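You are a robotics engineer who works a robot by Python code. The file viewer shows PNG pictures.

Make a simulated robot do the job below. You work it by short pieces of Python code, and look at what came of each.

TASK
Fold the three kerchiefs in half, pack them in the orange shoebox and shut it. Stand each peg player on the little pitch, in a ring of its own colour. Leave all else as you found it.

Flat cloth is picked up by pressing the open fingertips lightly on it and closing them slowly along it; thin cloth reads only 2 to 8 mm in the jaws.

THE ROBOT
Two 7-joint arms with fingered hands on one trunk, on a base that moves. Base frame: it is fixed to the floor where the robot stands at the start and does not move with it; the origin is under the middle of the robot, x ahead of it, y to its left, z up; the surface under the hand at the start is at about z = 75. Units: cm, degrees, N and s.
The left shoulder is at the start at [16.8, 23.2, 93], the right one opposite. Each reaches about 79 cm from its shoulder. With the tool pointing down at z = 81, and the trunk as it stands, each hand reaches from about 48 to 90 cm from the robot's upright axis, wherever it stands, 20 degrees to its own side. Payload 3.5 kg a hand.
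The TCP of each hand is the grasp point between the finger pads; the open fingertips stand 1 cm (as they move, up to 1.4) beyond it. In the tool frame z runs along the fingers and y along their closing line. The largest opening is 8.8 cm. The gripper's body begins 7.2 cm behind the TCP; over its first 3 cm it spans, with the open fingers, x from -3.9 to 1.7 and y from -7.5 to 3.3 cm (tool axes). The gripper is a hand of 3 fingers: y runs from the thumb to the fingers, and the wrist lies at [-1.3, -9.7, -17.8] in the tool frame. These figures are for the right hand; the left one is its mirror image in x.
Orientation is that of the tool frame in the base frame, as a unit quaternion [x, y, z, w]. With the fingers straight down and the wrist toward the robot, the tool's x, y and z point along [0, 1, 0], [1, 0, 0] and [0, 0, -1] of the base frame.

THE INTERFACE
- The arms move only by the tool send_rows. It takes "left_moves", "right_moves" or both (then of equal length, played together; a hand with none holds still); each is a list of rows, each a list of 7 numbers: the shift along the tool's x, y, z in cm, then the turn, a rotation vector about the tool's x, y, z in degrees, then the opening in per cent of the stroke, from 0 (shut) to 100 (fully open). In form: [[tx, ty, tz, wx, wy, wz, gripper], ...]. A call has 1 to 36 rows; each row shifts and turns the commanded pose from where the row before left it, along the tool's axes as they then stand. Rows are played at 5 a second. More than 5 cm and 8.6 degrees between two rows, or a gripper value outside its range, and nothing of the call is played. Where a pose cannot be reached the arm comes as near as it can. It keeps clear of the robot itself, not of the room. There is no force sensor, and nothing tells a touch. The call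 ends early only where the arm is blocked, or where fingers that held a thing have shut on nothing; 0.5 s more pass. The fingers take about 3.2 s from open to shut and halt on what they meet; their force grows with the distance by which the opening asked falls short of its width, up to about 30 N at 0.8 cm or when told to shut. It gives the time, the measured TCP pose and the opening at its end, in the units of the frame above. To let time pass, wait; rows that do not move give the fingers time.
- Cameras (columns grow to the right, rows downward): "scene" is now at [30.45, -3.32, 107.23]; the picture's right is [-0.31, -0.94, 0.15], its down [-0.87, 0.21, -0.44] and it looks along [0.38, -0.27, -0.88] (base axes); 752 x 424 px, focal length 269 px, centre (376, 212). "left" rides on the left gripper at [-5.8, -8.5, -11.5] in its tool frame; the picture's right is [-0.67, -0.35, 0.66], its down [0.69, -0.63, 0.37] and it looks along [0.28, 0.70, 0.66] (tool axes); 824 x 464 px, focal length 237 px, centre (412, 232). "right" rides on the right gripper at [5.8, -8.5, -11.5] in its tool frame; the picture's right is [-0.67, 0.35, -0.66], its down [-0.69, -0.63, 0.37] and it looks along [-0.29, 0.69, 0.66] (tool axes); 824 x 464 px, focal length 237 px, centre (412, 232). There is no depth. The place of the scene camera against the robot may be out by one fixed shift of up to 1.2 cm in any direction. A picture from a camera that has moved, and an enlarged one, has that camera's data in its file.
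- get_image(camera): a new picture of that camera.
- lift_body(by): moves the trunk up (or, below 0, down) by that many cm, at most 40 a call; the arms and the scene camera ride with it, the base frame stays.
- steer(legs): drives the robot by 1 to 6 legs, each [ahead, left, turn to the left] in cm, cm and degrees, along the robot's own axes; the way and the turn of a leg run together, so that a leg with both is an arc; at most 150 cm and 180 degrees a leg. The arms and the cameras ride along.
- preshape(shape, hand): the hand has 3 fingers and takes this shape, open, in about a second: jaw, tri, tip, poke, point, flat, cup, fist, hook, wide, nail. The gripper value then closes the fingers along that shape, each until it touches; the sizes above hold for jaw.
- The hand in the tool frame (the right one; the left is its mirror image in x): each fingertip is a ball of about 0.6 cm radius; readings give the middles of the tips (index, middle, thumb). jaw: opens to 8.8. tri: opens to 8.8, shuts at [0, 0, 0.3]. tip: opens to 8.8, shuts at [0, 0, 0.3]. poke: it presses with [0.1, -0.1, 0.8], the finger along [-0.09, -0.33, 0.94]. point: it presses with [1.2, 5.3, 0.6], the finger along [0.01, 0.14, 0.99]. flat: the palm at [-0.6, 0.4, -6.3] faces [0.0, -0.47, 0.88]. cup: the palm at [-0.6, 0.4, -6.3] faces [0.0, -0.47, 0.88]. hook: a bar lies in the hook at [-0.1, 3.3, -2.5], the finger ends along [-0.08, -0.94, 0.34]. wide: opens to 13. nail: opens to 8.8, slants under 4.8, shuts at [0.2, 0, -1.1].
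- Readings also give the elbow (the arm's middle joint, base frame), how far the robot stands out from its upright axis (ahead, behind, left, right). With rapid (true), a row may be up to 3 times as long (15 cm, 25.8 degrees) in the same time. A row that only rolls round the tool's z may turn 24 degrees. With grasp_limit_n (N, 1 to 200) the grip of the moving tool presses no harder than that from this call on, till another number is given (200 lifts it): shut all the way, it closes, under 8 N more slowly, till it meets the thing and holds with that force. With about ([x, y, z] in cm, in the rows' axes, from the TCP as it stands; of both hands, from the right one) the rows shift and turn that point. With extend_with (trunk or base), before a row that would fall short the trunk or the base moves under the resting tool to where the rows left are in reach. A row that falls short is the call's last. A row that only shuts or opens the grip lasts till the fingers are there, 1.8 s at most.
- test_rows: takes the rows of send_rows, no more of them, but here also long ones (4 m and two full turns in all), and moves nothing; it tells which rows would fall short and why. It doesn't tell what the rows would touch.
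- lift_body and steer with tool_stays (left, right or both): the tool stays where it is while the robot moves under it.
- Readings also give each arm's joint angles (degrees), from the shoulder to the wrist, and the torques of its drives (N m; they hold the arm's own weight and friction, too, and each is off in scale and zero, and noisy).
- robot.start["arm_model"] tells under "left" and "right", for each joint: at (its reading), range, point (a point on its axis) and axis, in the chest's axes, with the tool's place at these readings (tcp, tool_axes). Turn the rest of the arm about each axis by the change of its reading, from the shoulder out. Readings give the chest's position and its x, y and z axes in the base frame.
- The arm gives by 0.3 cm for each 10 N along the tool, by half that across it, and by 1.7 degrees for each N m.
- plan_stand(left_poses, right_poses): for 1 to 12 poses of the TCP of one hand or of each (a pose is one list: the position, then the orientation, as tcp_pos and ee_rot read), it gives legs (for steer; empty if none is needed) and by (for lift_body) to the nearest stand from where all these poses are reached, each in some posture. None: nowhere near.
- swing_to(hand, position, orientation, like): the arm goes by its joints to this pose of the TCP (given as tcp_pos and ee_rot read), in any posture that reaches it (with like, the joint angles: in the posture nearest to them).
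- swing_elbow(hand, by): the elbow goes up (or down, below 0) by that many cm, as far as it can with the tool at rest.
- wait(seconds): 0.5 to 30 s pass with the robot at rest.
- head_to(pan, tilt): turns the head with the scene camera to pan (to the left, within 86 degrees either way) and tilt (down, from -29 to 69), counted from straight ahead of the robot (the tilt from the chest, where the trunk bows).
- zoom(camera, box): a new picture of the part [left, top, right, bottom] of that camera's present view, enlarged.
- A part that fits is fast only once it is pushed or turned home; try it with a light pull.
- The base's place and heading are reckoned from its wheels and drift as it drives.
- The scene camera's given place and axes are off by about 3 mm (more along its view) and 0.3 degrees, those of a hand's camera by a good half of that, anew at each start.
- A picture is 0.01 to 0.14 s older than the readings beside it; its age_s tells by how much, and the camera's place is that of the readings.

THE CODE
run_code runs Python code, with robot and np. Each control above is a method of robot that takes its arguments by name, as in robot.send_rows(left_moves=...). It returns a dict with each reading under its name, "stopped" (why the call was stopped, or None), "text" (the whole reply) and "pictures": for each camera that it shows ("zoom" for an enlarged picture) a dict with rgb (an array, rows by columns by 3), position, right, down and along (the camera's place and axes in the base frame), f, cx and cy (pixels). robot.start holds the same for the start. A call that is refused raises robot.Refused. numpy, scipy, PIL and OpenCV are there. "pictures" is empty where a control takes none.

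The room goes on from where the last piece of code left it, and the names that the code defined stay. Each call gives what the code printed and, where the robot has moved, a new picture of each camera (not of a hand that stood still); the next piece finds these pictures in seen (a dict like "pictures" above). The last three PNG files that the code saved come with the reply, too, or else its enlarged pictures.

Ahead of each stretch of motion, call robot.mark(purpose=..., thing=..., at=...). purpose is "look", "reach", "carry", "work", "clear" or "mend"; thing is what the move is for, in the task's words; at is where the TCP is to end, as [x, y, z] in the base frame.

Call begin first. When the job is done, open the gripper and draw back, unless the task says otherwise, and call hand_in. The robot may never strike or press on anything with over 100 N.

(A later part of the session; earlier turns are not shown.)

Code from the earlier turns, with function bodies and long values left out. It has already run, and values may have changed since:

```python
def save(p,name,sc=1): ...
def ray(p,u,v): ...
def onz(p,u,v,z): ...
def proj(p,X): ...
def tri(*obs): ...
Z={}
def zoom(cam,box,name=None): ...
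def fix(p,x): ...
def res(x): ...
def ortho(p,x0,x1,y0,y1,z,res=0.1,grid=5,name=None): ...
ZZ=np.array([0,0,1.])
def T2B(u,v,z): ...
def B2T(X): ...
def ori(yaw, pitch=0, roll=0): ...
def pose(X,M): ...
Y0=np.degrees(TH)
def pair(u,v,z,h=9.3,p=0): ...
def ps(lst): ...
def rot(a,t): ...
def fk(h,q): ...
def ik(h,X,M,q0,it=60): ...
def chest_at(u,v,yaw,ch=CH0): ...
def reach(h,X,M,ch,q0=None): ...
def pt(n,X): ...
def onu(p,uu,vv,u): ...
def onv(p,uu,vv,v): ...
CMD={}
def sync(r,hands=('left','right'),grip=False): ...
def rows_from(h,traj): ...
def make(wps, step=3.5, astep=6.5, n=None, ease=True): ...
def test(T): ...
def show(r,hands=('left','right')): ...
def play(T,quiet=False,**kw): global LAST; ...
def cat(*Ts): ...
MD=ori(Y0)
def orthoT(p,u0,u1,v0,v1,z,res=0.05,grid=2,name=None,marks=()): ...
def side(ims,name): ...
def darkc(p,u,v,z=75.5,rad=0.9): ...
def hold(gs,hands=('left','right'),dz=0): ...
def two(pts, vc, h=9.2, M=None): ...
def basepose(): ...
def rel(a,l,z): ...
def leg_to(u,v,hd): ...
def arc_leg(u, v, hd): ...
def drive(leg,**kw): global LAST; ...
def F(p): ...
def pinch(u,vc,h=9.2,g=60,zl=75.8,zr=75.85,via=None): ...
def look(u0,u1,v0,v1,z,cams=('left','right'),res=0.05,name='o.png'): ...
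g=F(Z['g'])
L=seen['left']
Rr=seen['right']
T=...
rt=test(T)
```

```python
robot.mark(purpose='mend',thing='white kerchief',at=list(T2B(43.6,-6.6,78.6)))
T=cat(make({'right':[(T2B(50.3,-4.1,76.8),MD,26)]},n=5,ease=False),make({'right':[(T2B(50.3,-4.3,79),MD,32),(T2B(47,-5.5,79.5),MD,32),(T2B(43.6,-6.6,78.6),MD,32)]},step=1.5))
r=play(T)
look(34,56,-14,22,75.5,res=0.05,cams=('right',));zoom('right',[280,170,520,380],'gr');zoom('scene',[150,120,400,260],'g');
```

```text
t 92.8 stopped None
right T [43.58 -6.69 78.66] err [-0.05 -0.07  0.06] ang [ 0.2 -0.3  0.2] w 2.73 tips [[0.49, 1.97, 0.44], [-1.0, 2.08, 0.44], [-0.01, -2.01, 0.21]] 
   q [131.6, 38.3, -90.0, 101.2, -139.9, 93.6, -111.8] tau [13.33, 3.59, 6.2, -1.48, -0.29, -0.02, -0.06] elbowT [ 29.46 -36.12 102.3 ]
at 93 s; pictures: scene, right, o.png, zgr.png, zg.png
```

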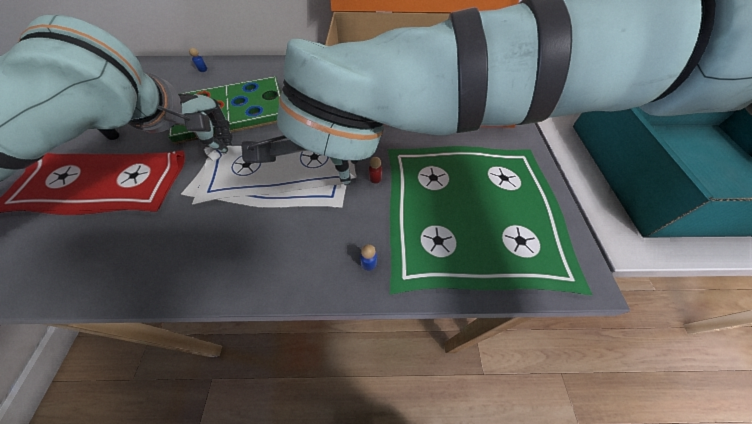

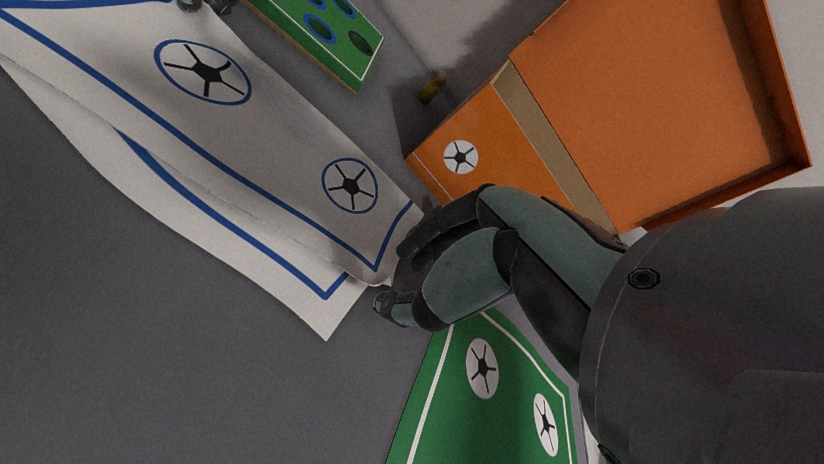

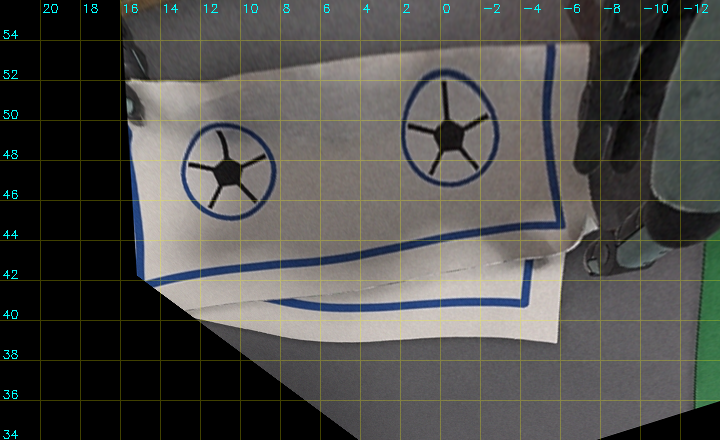

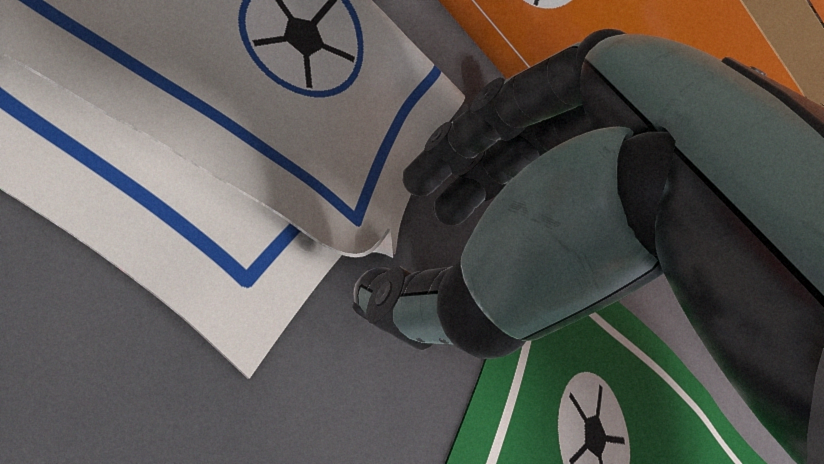

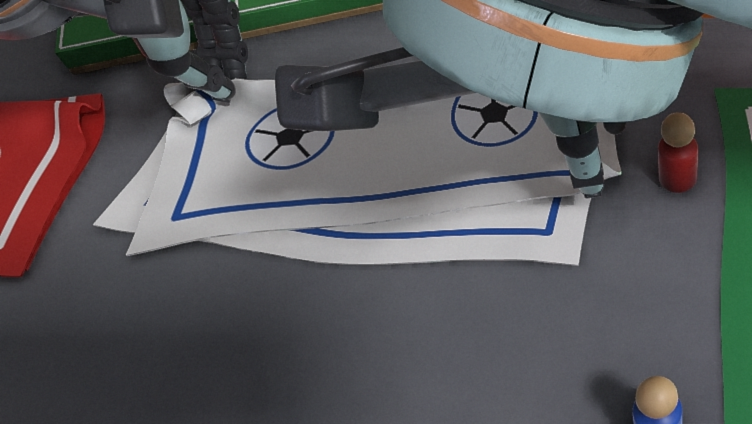

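```python
robot.mark(purpose='mend',thing='white kerchief',at=list(T2B(44.2,-6.8,76.0)))
T=cat(make({'right':[(T2B(44.2,-6.8,75.95),MD,32)]},step=0.8))
r=play(T,quiet=True)
r=play(hold([27,22,17,12,7,0,0],hands=('right',)),grasp_limit_n=15)
zoom('right',[280,170,520,380],'gr');zoom('scene',[150,120,400,260],'g');
```

```text
t 97.0 stopped None
right T [44.21 -6.94 76.18] err [-0.04 -0.14  0.23] ang [ 0.3 -0.4  0.2] w 0.85 tips [[0.46, 0.91, 0.25], [-1.01, 1.03, 0.18], [0.07, -0.21, 0.05]] 
   q [128.9, 37.6, -91.4, 100.5, -142.2, 91.3, -110.1] tau [11.68, 1.98, 4.52, -0.48, 0.36, 0.2, -0.09] elbowT [ 29.87 -36.08 100.8 ]
at 97 s; pictures: scene, right, zgr.png, zg.png
```

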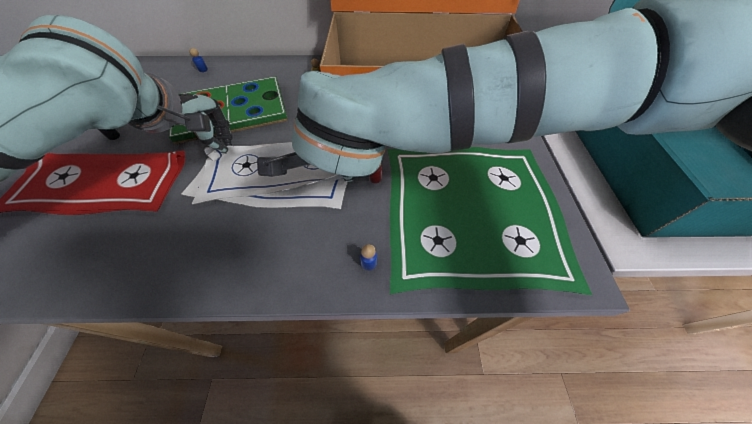

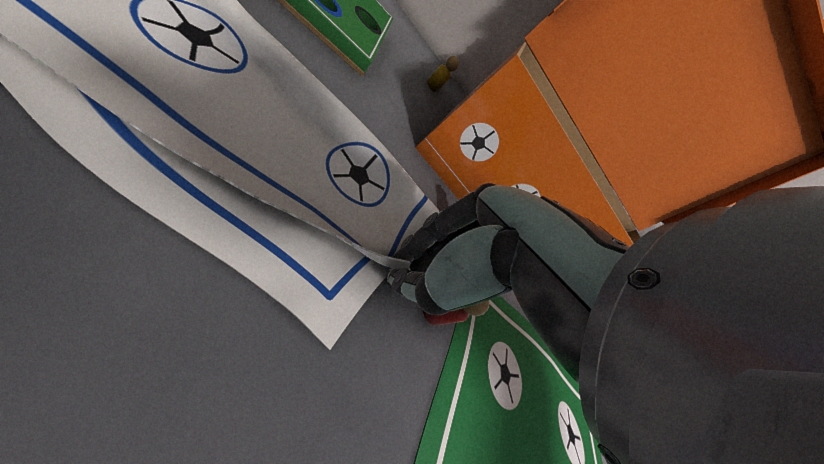

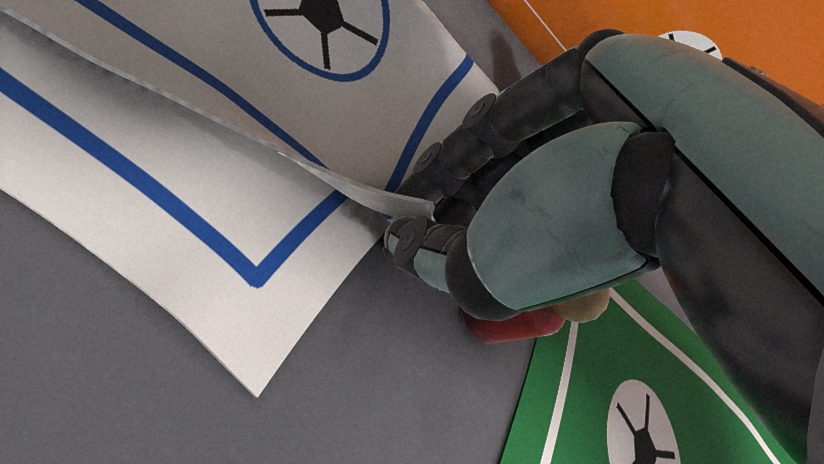

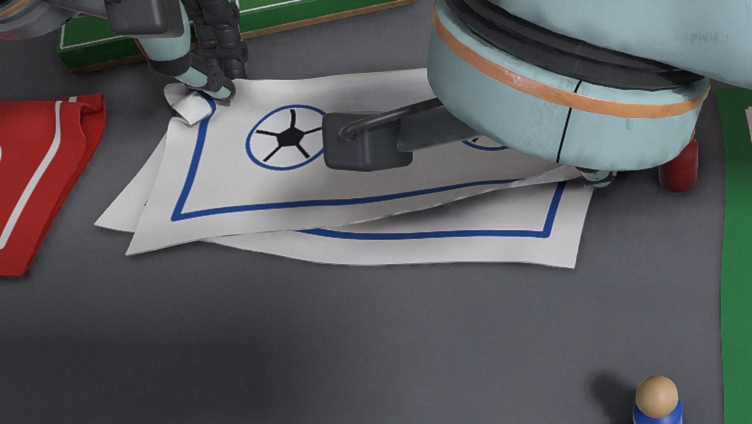

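```python
robot.mark(purpose='work',thing='white kerchief',at=list(T2B(40.2,-5.4,76.9)))
T=make({'right':[(T2B(43.6,-6.6,77.3),MD,0),(T2B(41.5,-5.8,77.4),MD,0),(T2B(40.2,-5.4,76.9),MD,0)]},step=0.7)
r=play(T)
look(34,56,-14,22,75.5,res=0.06,cams=('right','scene'));zoom('scene',[150,120,400,260],'g');
```

```text
t 99.4 stopped None
right T [40.15 -5.51 76.95] err [-0.09 -0.09  0.05] ang [ 0.2 -0.3  0.1] w 0.74 tips [[0.61, 0.94, 0.3], [-0.9, 0.92, 0.34], [0.23, -0.2, -0.02]] 
   q [132.1, 35.8, -91.2, 106.3, -142.2, 96.0, -105.2] tau [12.86, 3.0, 6.1, -1.22, -0.26, -0.08, -0.03] elbowT [ 29.51 -34.82 102.2 ]
at 99 s; pictures: scene, right, o.png, zg.png
```

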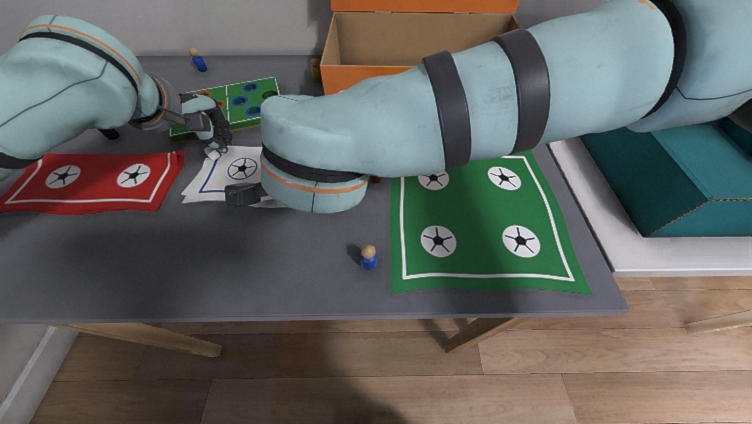

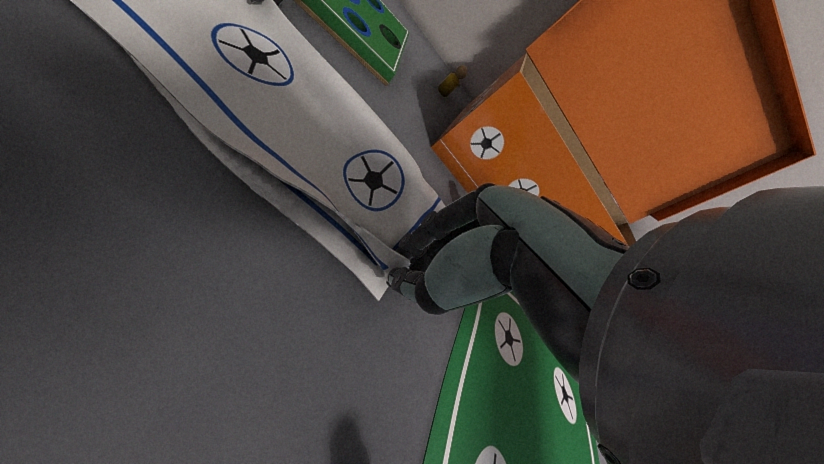

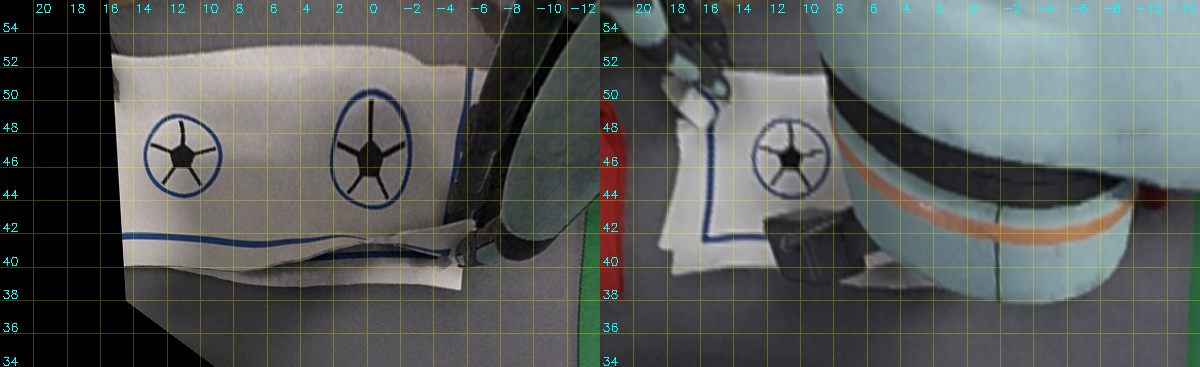

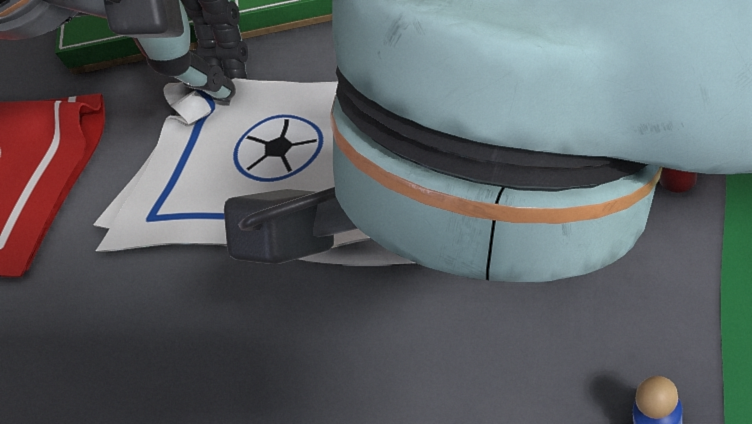

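```python
robot.mark(purpose='clear',thing='white kerchief',at=list(T2B(46,12,84.5)))
T=cat(make({'left':[(T2B(50.8,14.3,76.8),MD,26)],'right':[(T2B(39.0,-5.4,76.9),MD,26)]},n=5,ease=False),
      make({'left':[(T2B(51,14.3,78.5),MD,32),(T2B(47,13.8,84.5),MD,50)],'right':[(T2B(37.6,-5.4,77.8),MD,32),(T2B(38,-6,84.5),MD,50)]},step=1.6))
rt=test(T)
if 'every row' in rt['text']: r=play(T)
look(34,56,-14,22,75.6,res=0.06);zoom('scene',[150,120,400,260],'g');
```

```text
every row is in reach
left fingertips at the last pose, as now bent (base frame): [[49.7, -4.1, 84.2], [49.8, -2.8, 84.3], [48.6, -3.5, 84.5]]
right fingertips at the last pose, as now bent (base frame): [[34.5, -18.7, 84.2], [34.0, -20.1, 84.2], [33.3, -18.6, 84.5]]
t 103.2 stopped None
left T [47.01 13.9  84.49] err [ 0.04  0.09 -0.01] ang [-0.3  0.1  0.1] w 4.28 tips [[-0.41, 2.73, 0.25], [0.88, 2.78, 0.3], [0.01, -2.76, 0.19]] 
   q [90.9, 79.0, -40.5, 111.8, 100.5, -102.4, 85.2] tau [10.4, 5.47, 5.86, -0.93, -0.19, 0.08, 0.04] elbowT [19.32 36.26 93.9 ]
right T [37.98 -6.18 84.55] err [-0.08 -0.16  0.05] ang [ 0.3 -0.2  0.1] w 4.3 tips [[0.57, 2.68, 0.3], [-1.04, 2.71, 0.36], [-0.09, -2.9, 0.15]] 
   q [139.7, 40.0, -86.2, 108.8, -135.0, 101.9, -111.0] tau [12.79, 3.49, 5.91, -1.72, -0.34, -0.04, -0.03] elbowT [ 27.66 -36.15 106.7 ]
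at 103 s; pictures: scene, right, left, o.png, zg.png
```

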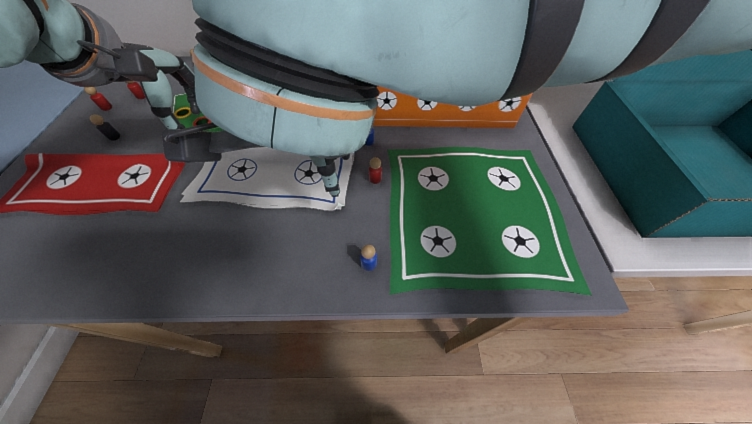

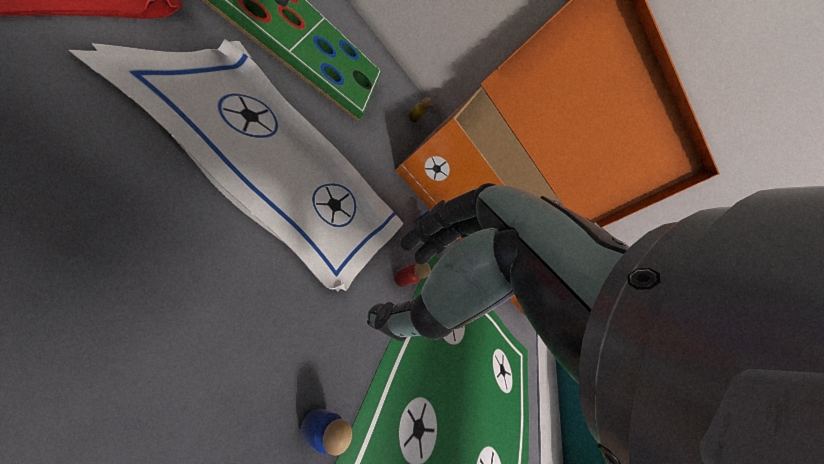

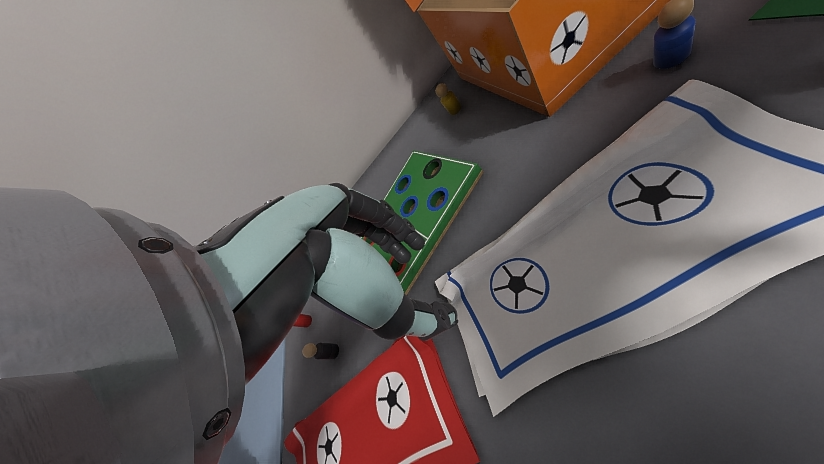

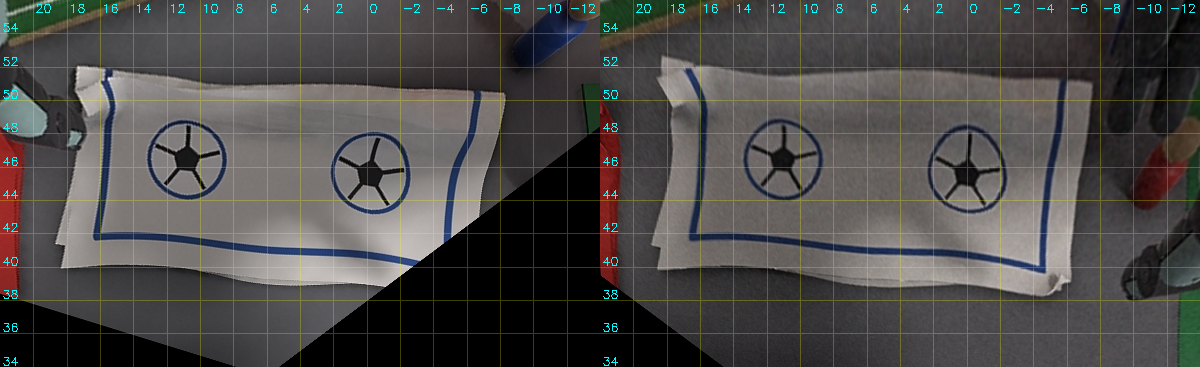

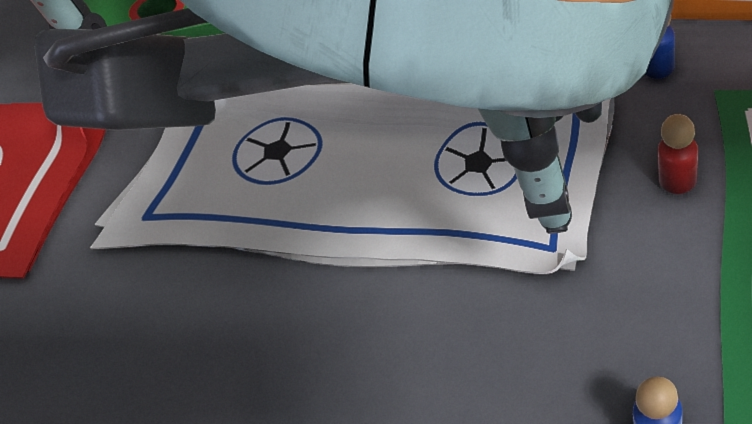

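```python
robot.mark(purpose='reach',thing='green kerchief',at=list(T2B(39,-16.6,77.2)))
T=make({'left':[(T2B(41,-5,85),MD,50),(T2B(39,-16,82.8),MD,50),(T2B(39,-16.6,77.2),MD,50)],'right':[(T2B(38.5,-24.5,85),MD,50),(T2B(39,-34.6,82.8),MD,50),(T2B(39,-35,77.2),MD,50)]},step=3)
rt=test(T)
if 'every row' in rt['text']: r=play(T);sync(r)
look(22,56,-42,-9,75.3);
```

```text
every row is in reach
left fingertips at the last pose, as now bent (base frame): [[33.3, -30.6, 77.1], [33.8, -29.3, 77.1], [28.2, -28.2, 77.2]]
right fingertips at the last pose, as now bent (base frame): [[27.0, -46.9, 76.9], [26.5, -48.3, 76.9], [21.6, -45.4, 77.0]]
t 107.4 stopped None
left T [ 39.05 -16.61  77.33] err [ 0.04 -0.03  0.13] ang [-0.2  0.  -0.1] w 4.28 tips [[-0.41, 2.73, 0.25], [0.88, 2.78, 0.3], [0.01, -2.76, 0.19]] 
   q [114.8, 32.8, -70.9, 107.7, 97.4, -121.6, 138.3] tau [12.97, 3.45, 6.32, -0.41, -0.32, -0.12, 0.07] elbowT [31.08 13.41 93.9 ]
right T [ 38.99 -35.15  77.18] err [-0.06 -0.13 -0.02] ang [ 0.4 -0.2  0.1] w 4.31 tips [[0.57, 2.68, 0.3], [-1.04, 2.71, 0.36], [-0.09, -2.9, 0.15]] 
   q [118.2, 94.6, -89.2, 134.0, -138.3, 75.9, -125.6] tau [8.39, 0.84, 5.61, -0.49, -0.35, -0.06, 0.02] elbowT [ 13.67 -60.3  100.7 ]
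at 107 s; pictures: scene, right, left, o.png
```

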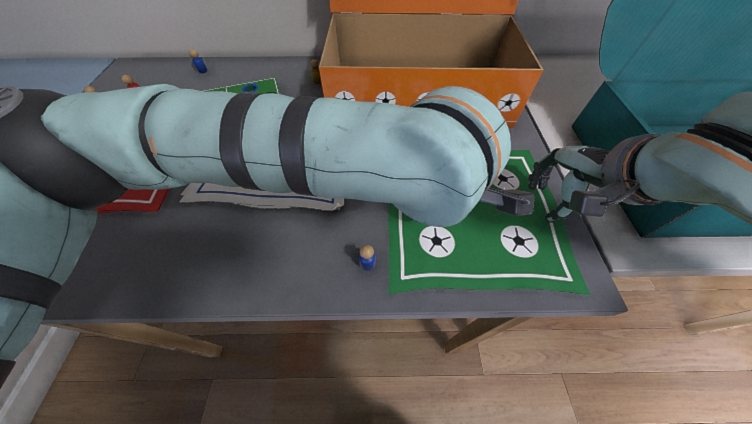

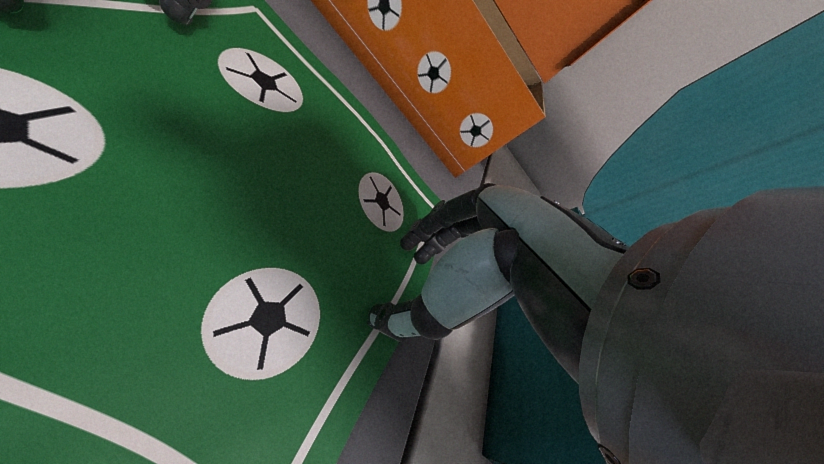

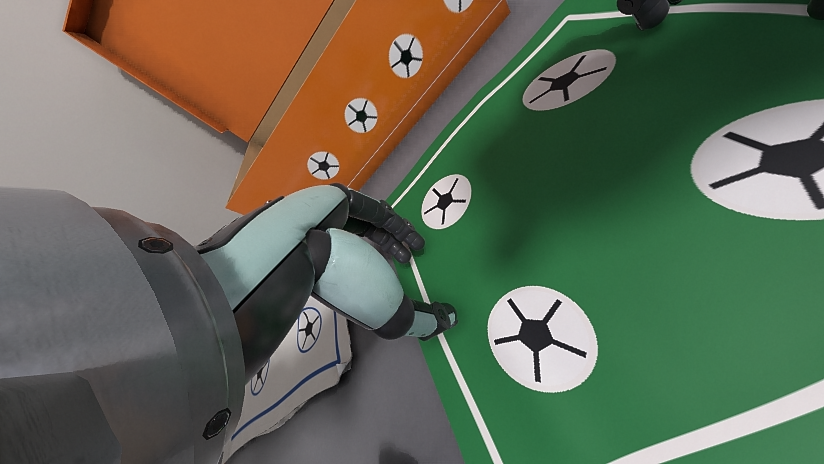

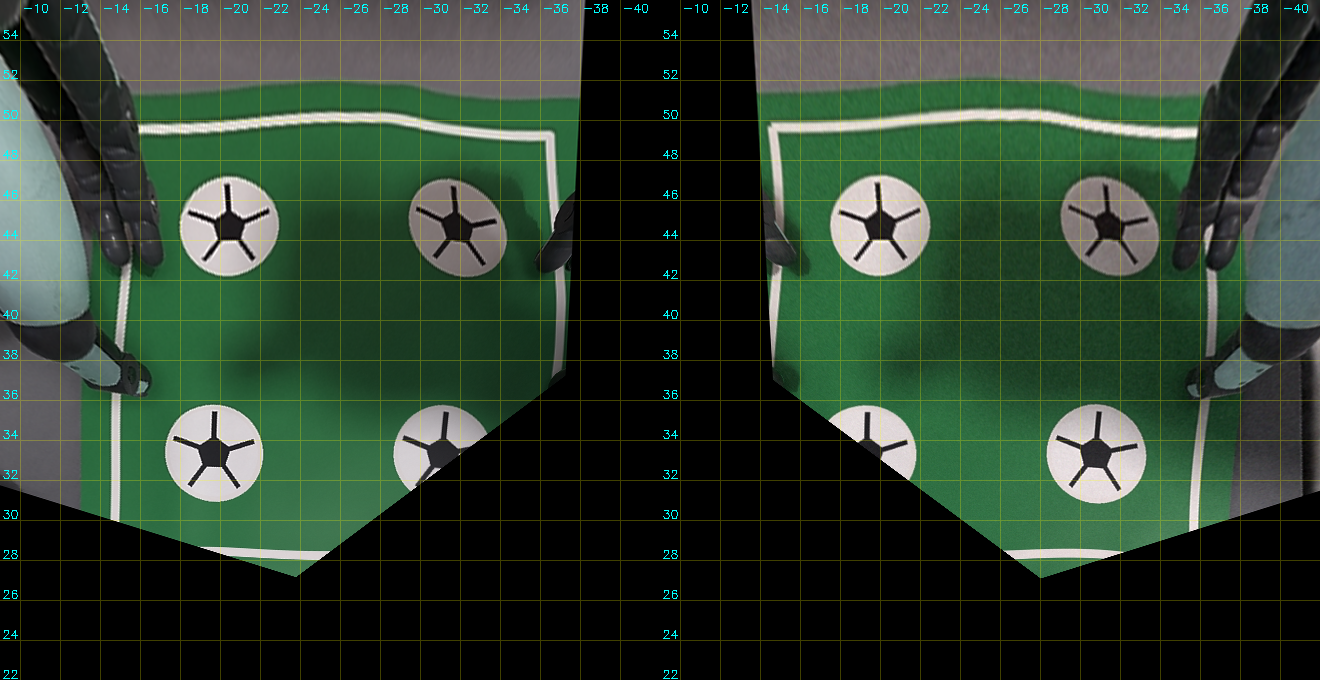

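```python
robot.mark(purpose='work',thing='green kerchief',at=list(T2B(39,-16.6,76.0)))
T=make({'left':[(T2B(39,-16.6,75.75),ori(Y0,0.7),50)],'right':[(T2B(39,-35.0,75.8),ori(Y0,1.2),50)]},n=4,ease=False)
r=play(T,grasp_limit_n=200)
r=play(hold([45,40,35,30,25,20]))
look(22,56,-42,-9,75.3);
```

```text
t 108.7 stopped None
left T [ 38.98 -16.63  76.02] err [-0.03 -0.02  0.27] ang [-0.2  0.2 -0.1] w 4.33 tips [[-0.41, 2.73, 0.25], [0.88, 2.78, 0.3], [0.01, -2.76, 0.19]] 
   q [113.2, 32.2, -71.9, 107.9, 94.7, -120.9, 138.4] tau [10.75, 2.67, 4.67, -0.12, 0.26, 0.14, -0.03] elbowT [31.08 13.41 92.9 ]
right T [ 38.97 -34.96  76.09] err [-0.01  0.05  0.29] ang [0.1 0.4 0.2] w 4.34 tips [[0.52, 2.81, 0.27], [-1.04, 2.77, 0.34], [-0.17, -2.75, 0.21]] 
   q [116.3, 93.6, -89.8, 134.5, -142.1, 75.3, -123.1] tau [6.02, 0.5, 3.2, -0.06, 0.26, 0.18, -0.09] elbowT [ 14.14 -60.13 100.3 ]
STOPPED time_s: 112.4
left_tcp_pos: [30.88, -29.11, 76.09]
left_ee_rot: [0.821, 0.571, 0.003, 0.006]
left_grip_width: 1.74
left_shape: jaw
left_fingertips: [[-0.43, 1.51, 0.48], [0.86, 1.51, 0.36], [0.01, -1.77, 0.26]]
left_joint angles: [113.6, 32.4, -72.1, 108.3, 94.8, -121.2, 138.9]
left_joint torques: [11.35, 3.2, 5.1, 0.44, 0.08, 0.11, 0.06]
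left_elbow: [33.8, 1.8, 93.1]
right_tcp_pos: [24.49, -46.31, 76.11]
right_ee_rot: [0.82, 0.573, 0.007, 0.008]
right_grip_width: 0.92
right_shape: jaw
right_fingertips: [[0.51, 1.1, 0.3], [-0.97, 1.08, 0.25], [-0.04, -0.66, 0.14]]
right_joint angles: [116.4, 93.7, -89.7, 134.8, -142.4, 75.4, -122.8]
right_joint torques: [7.73, 1.49, 5.0, -0.06, -0.12, -0.02, 0.01]
right_elbow: [-7.7, -61.4, 100.3]
left joints allow a turn about the tool's z of: [160.0, -50.0]
right joints allow a turn about the tool's z of: [340.0, -30.0]
trunk travel left (down, up): [-3.5, 42.0]
robot x, y, heading: [-19.07, -4.39, -20.6]
stands out: [60.0, 26.0, 31.0, 56.0]
chest position: [-8.67, -8.55, 92.79]
chest axes: [[0.8373, -0.3124, -0.4486], [0.3501, 0.9367, 0.0011], [0.4199, -0.158, 0.8937]]
head pan, tilt: [0.0, 29.9]
stopped in row 6 (left hand): the held thing left the tool; the commanded pose is now the measured one
t 112.4 stopped stopped in row 6 (left hand): the held thing left the tool; the commanded pose is now the measured one
left T [ 39.06 -16.59  76.09] err [ 0.06 -0.01  0.34] ang [-0.1 -0.  -0.1] w 1.74 tips [[-0.43, 1.51, 0.48], [0.86, 1.51, 0.36], [0.01, -1.77, 0.26]] 
   q [113.6, 32.4, -72.1, 108.3, 94.8, -121.2, 138.9] tau [11.35, 3.2, 5.1, 0.44, 0.08, 0.11, 0.06] elbowT [31.08 13.41 93.1 ]
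right T [ 39.04 -34.94  76.11] err [0.06 0.05 0.31] ang [ 0.1 -0.1  0.2] w 0.92 tips [[0.51, 1.1, 0.3], [-0.97, 1.08, 0.25], [-0.04, -0.66, 0.14]] 
   q [116.4, 93.7, -89.7, 134.8, -142.4, 75.4, -122.8] tau [7.73, 1.49, 5.0, -0.06, -0.12, -0.02, 0.01] elbowT [ 14.08 -60.26 100.3 ]
Traceback (most recent call last):
  File "code48", line 5, in <module>
    r=play(hold([45,40,35,30,25,20]))
  File "code13", line 47, in play
    print('STOPPED',r['text']);show(r,T.keys());sync(r,T.keys());raise RuntimeError('stopped')
                                                                 ^^^^^^^^^^^^^^^^^^^^^^^^^^^^^
RuntimeError: stopped
at 112 s; pictures: scene, right, left
```

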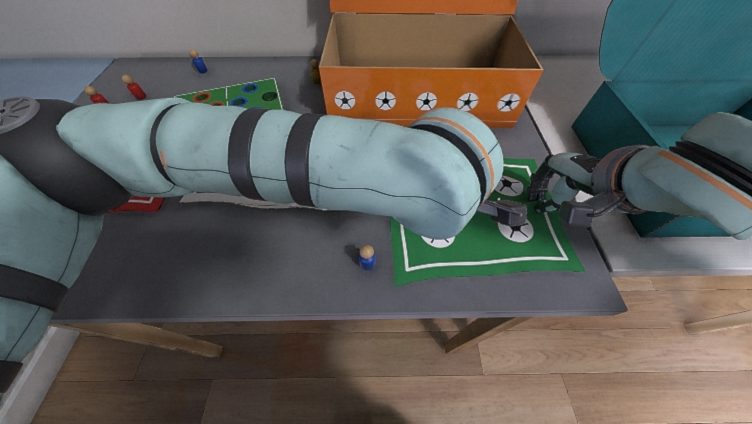

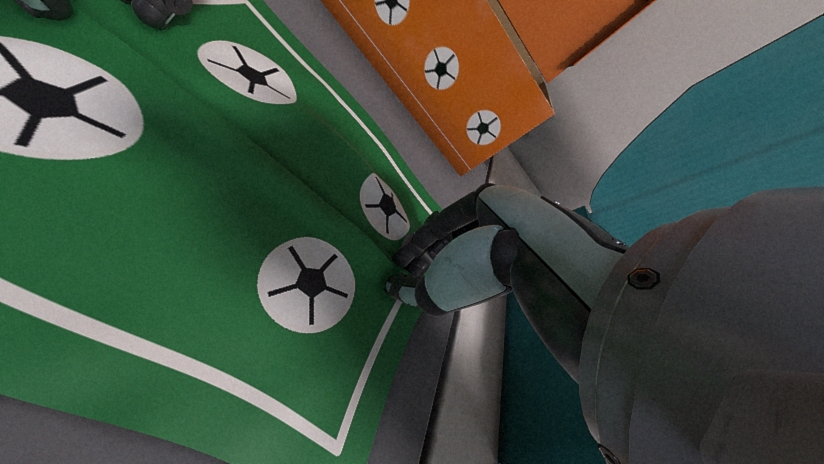

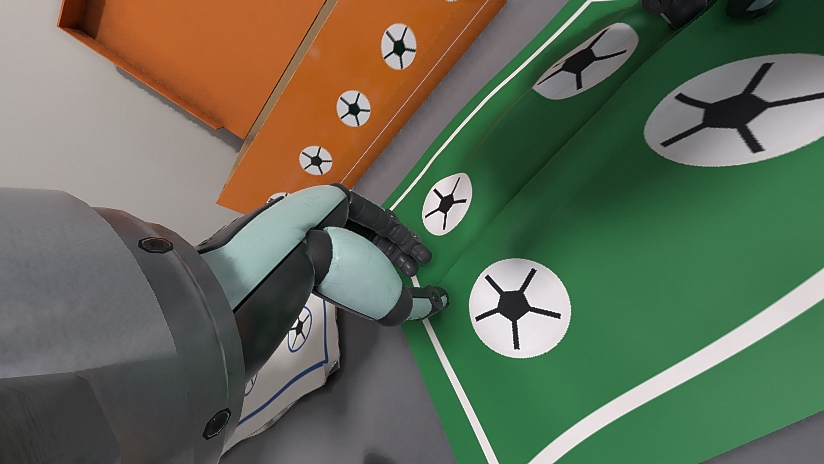

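```python
look(22,56,-42,-9,75.3);zoom('left',[330,190,570,370],'gl');zoom('right',[270,190,510,370],'gr');
```

```text
at 112 s; pictures: o.png, zgl.png, zgr.png
```

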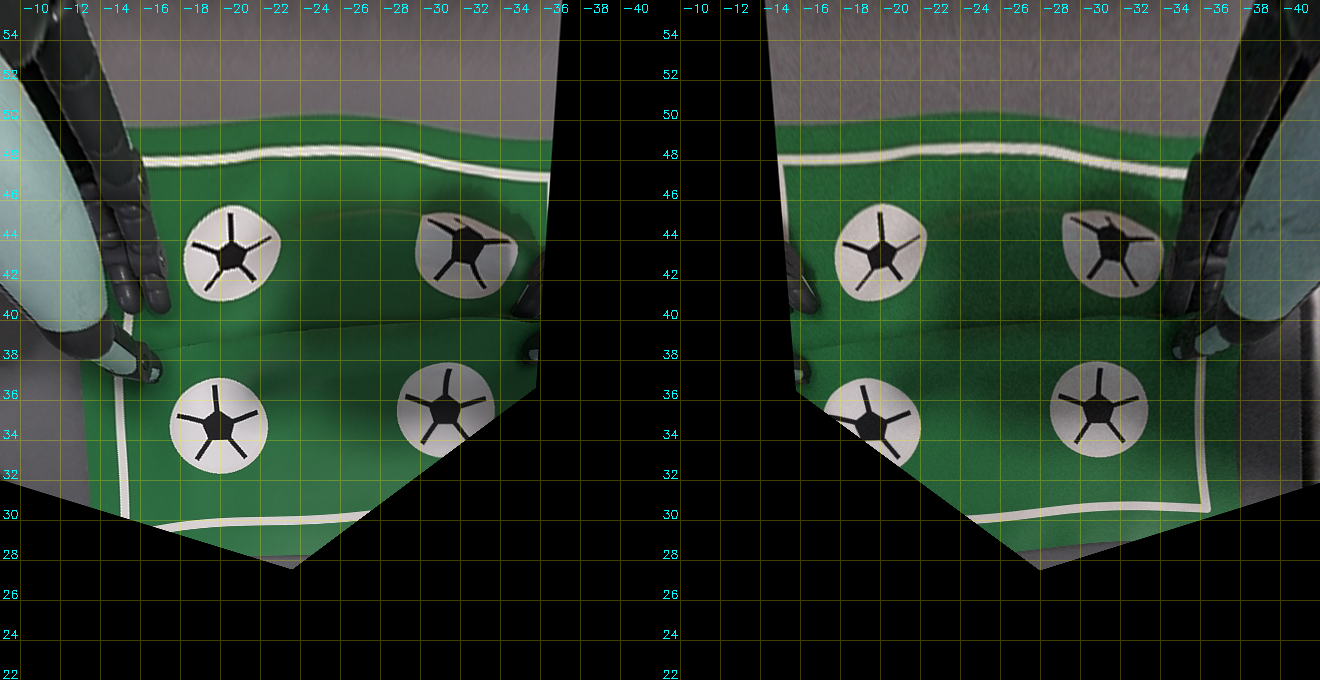

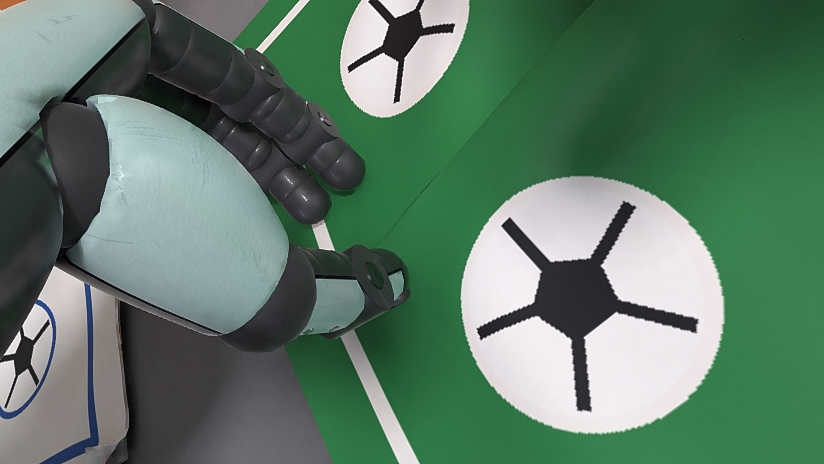

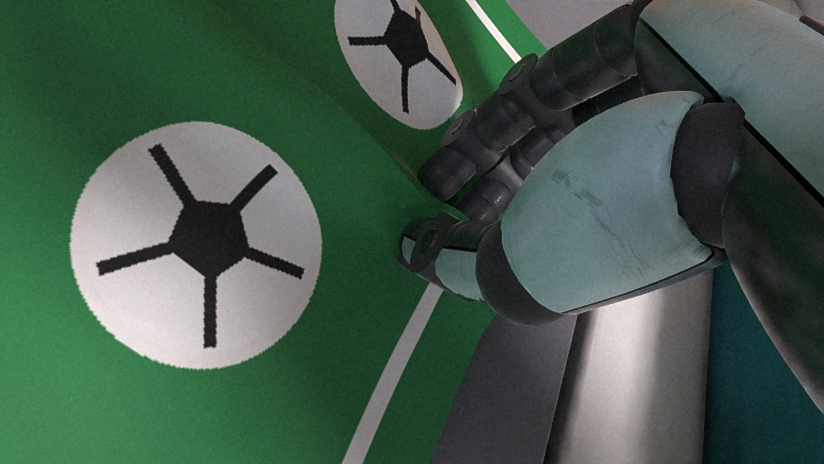

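```python
T={h:[(CMD[h][0]-ZZ*0.2,CMD[h][1],g) for g in gs] for h,gs in (('left',(20,14,8,0,0,0)),('right',(8,4,0,0,0,0)))}
r=play(T)
look(22,56,-42,-9,75.3);zoom('left',[330,190,570,370],'gl');zoom('right',[270,190,510,370],'gr');
```

```text
t 114.4 stopped None
left T [ 38.98 -16.65  76.15] err [-0.1  -0.03  0.26] ang [-0.1 -0.1 -0. ] w 0.43 tips [[-0.52, 0.55, 0.36], [0.71, 0.81, 0.21], [-0.12, -0.41, 0.06]] 
   q [113.4, 32.4, -72.0, 108.1, 94.5, -120.9, 138.6] tau [9.28, 3.93, 3.23, -0.6, 0.29, -0.1, -0.13] elbowT [31.08 13.41 93.  ]
right T [ 38.99 -34.95  76.08] err [-0.05  0.01  0.17] ang [-0.1 -0.1 -0. ] w 0.29 tips [[0.43, 0.71, 0.26], [-1.12, 0.51, 0.09], [0.12, -0.37, 0.03]] 
   q [116.1, 93.6, -89.7, 134.6, -142.5, 75.1, -122.7] tau [6.46, 0.32, 3.83, -0.26, 0.08, 0.07, -0.08] elbowT [ 14.17 -60.22 100.2 ]
at 115 s; pictures: scene, right, left, o.png, zgl.png, zgr.png
```

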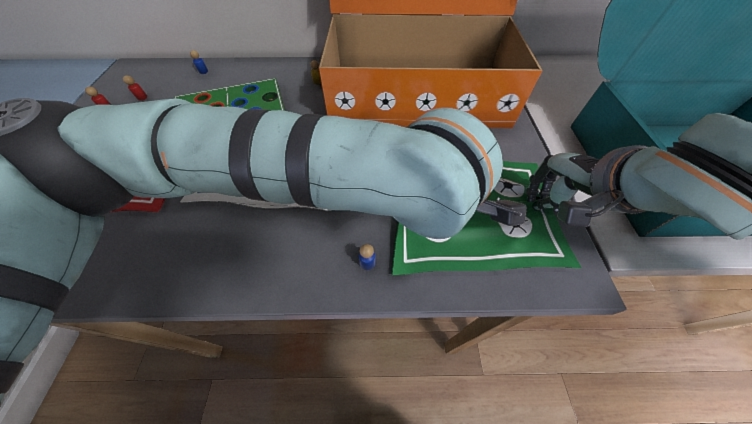

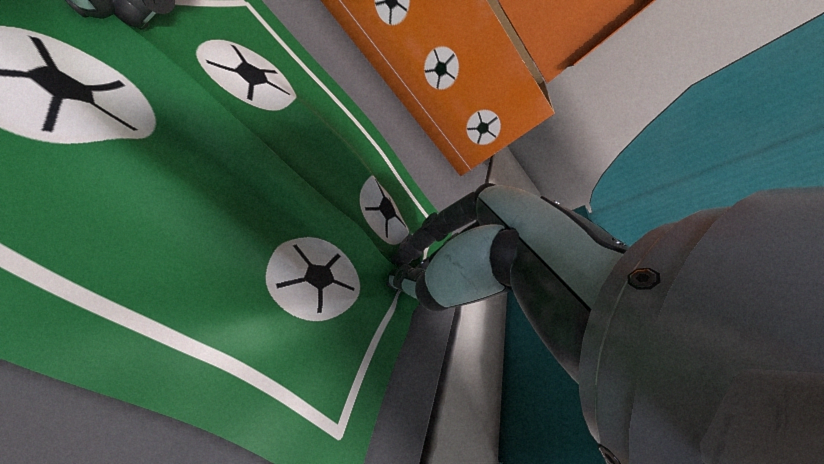

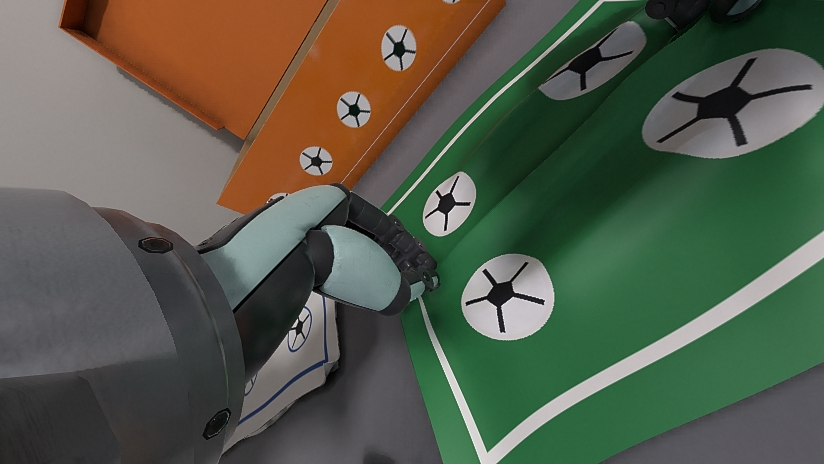

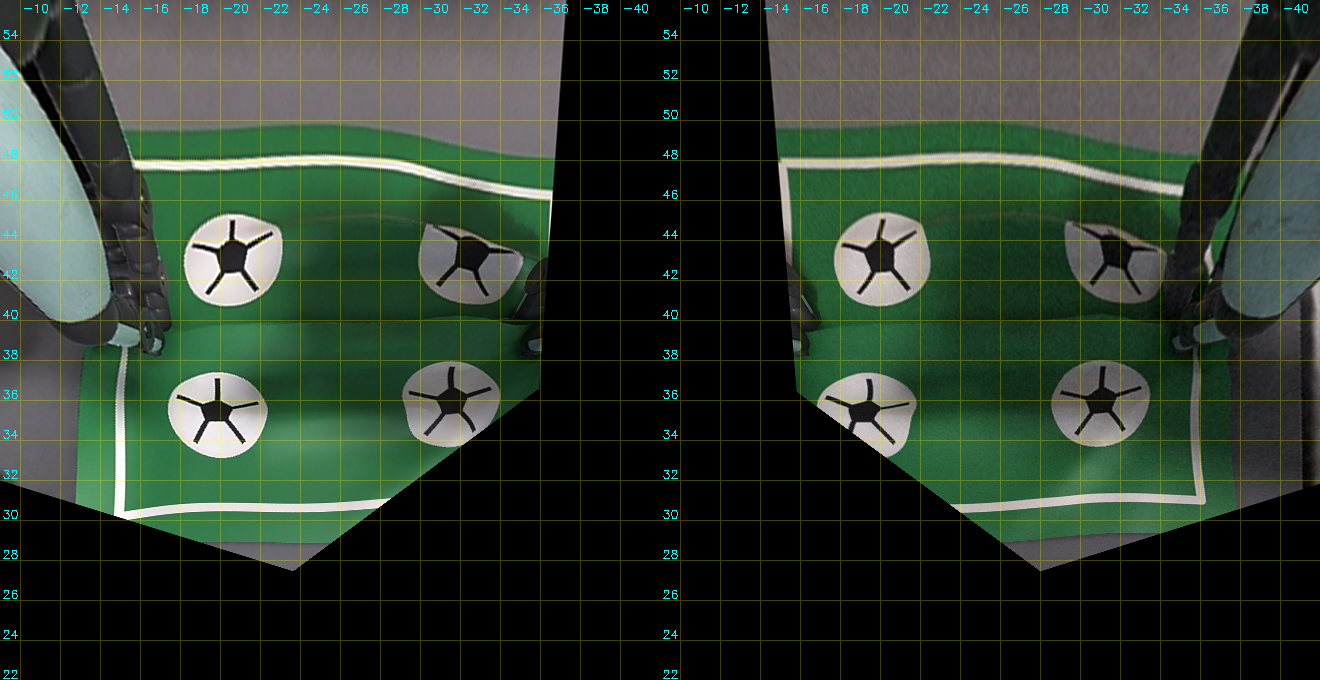

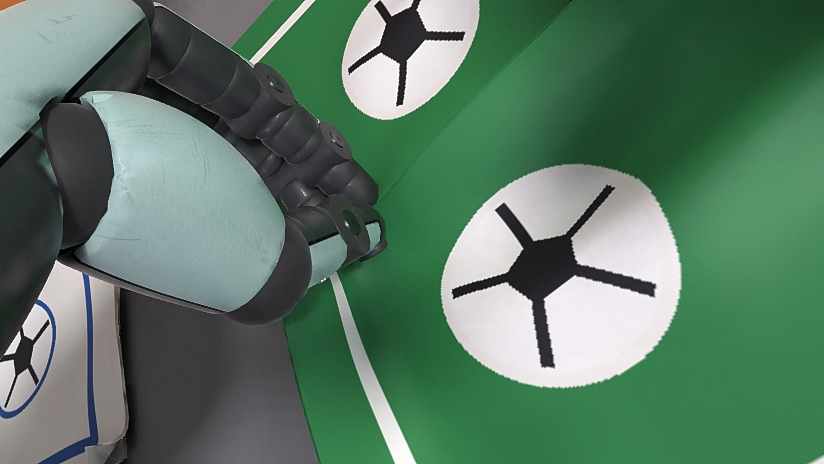

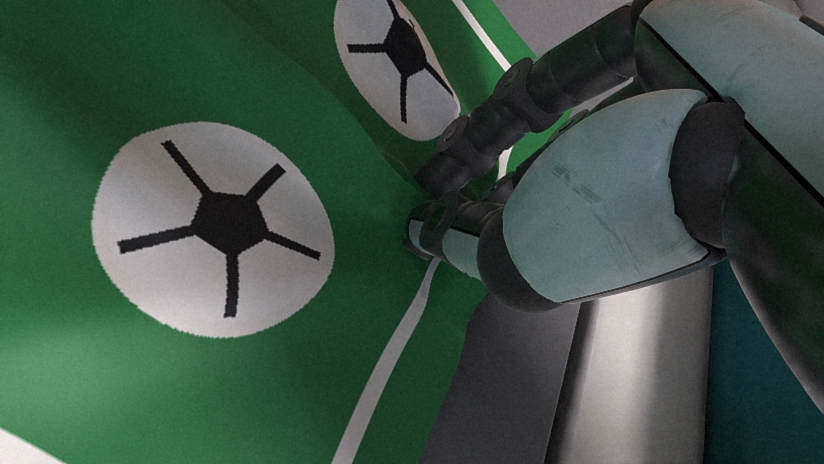

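```python
robot.mark(purpose='work',thing='green kerchief',at=list(T2B(38.8,-16.9,79.2)))
T=make(two([(38.8,79.2,0)],-26.1),step=0.9)
r=play(T)
look(22,56,-42,-9,75.3);zoom('left',[330,190,570,370],'gl');zoom('right',[270,190,510,370],'gr');
```

```text
t 117.0 stopped None
left T [ 38.81 -16.92  79.1 ] err [ 0.   -0.02 -0.1 ] ang [-0.2 -0.3 -0.1] w 0.01 tips [[-0.65, 0.55, 0.43], [0.57, 0.28, 0.22], [-0.32, 0.35, -0.08]] 
   q [117.8, 32.9, -70.9, 107.4, 100.4, -122.2, 138.9] tau [12.3, 3.59, 6.1, -0.45, -0.4, -0.14, 0.08] elbowT [30.99 13.06 95.5 ]
right T [ 38.77 -35.23  79.03] err [-0.    0.08 -0.17] ang [-0.2  0.1  0.3] w 0.0 tips [[0.47, 0.79, 0.36], [-1.15, 0.09, 0.14], [0.16, -0.15, 0.11]] 
   q [120.1, 95.3, -87.2, 133.9, -135.7, 78.8, -129.0] tau [7.65, 0.81, 5.45, -1.19, -0.38, -0.14, 0.01] elbowT [ 13.26 -60.35 101.2 ]
at 117 s; pictures: scene, right, left, o.png, zgl.png, zgr.png
```

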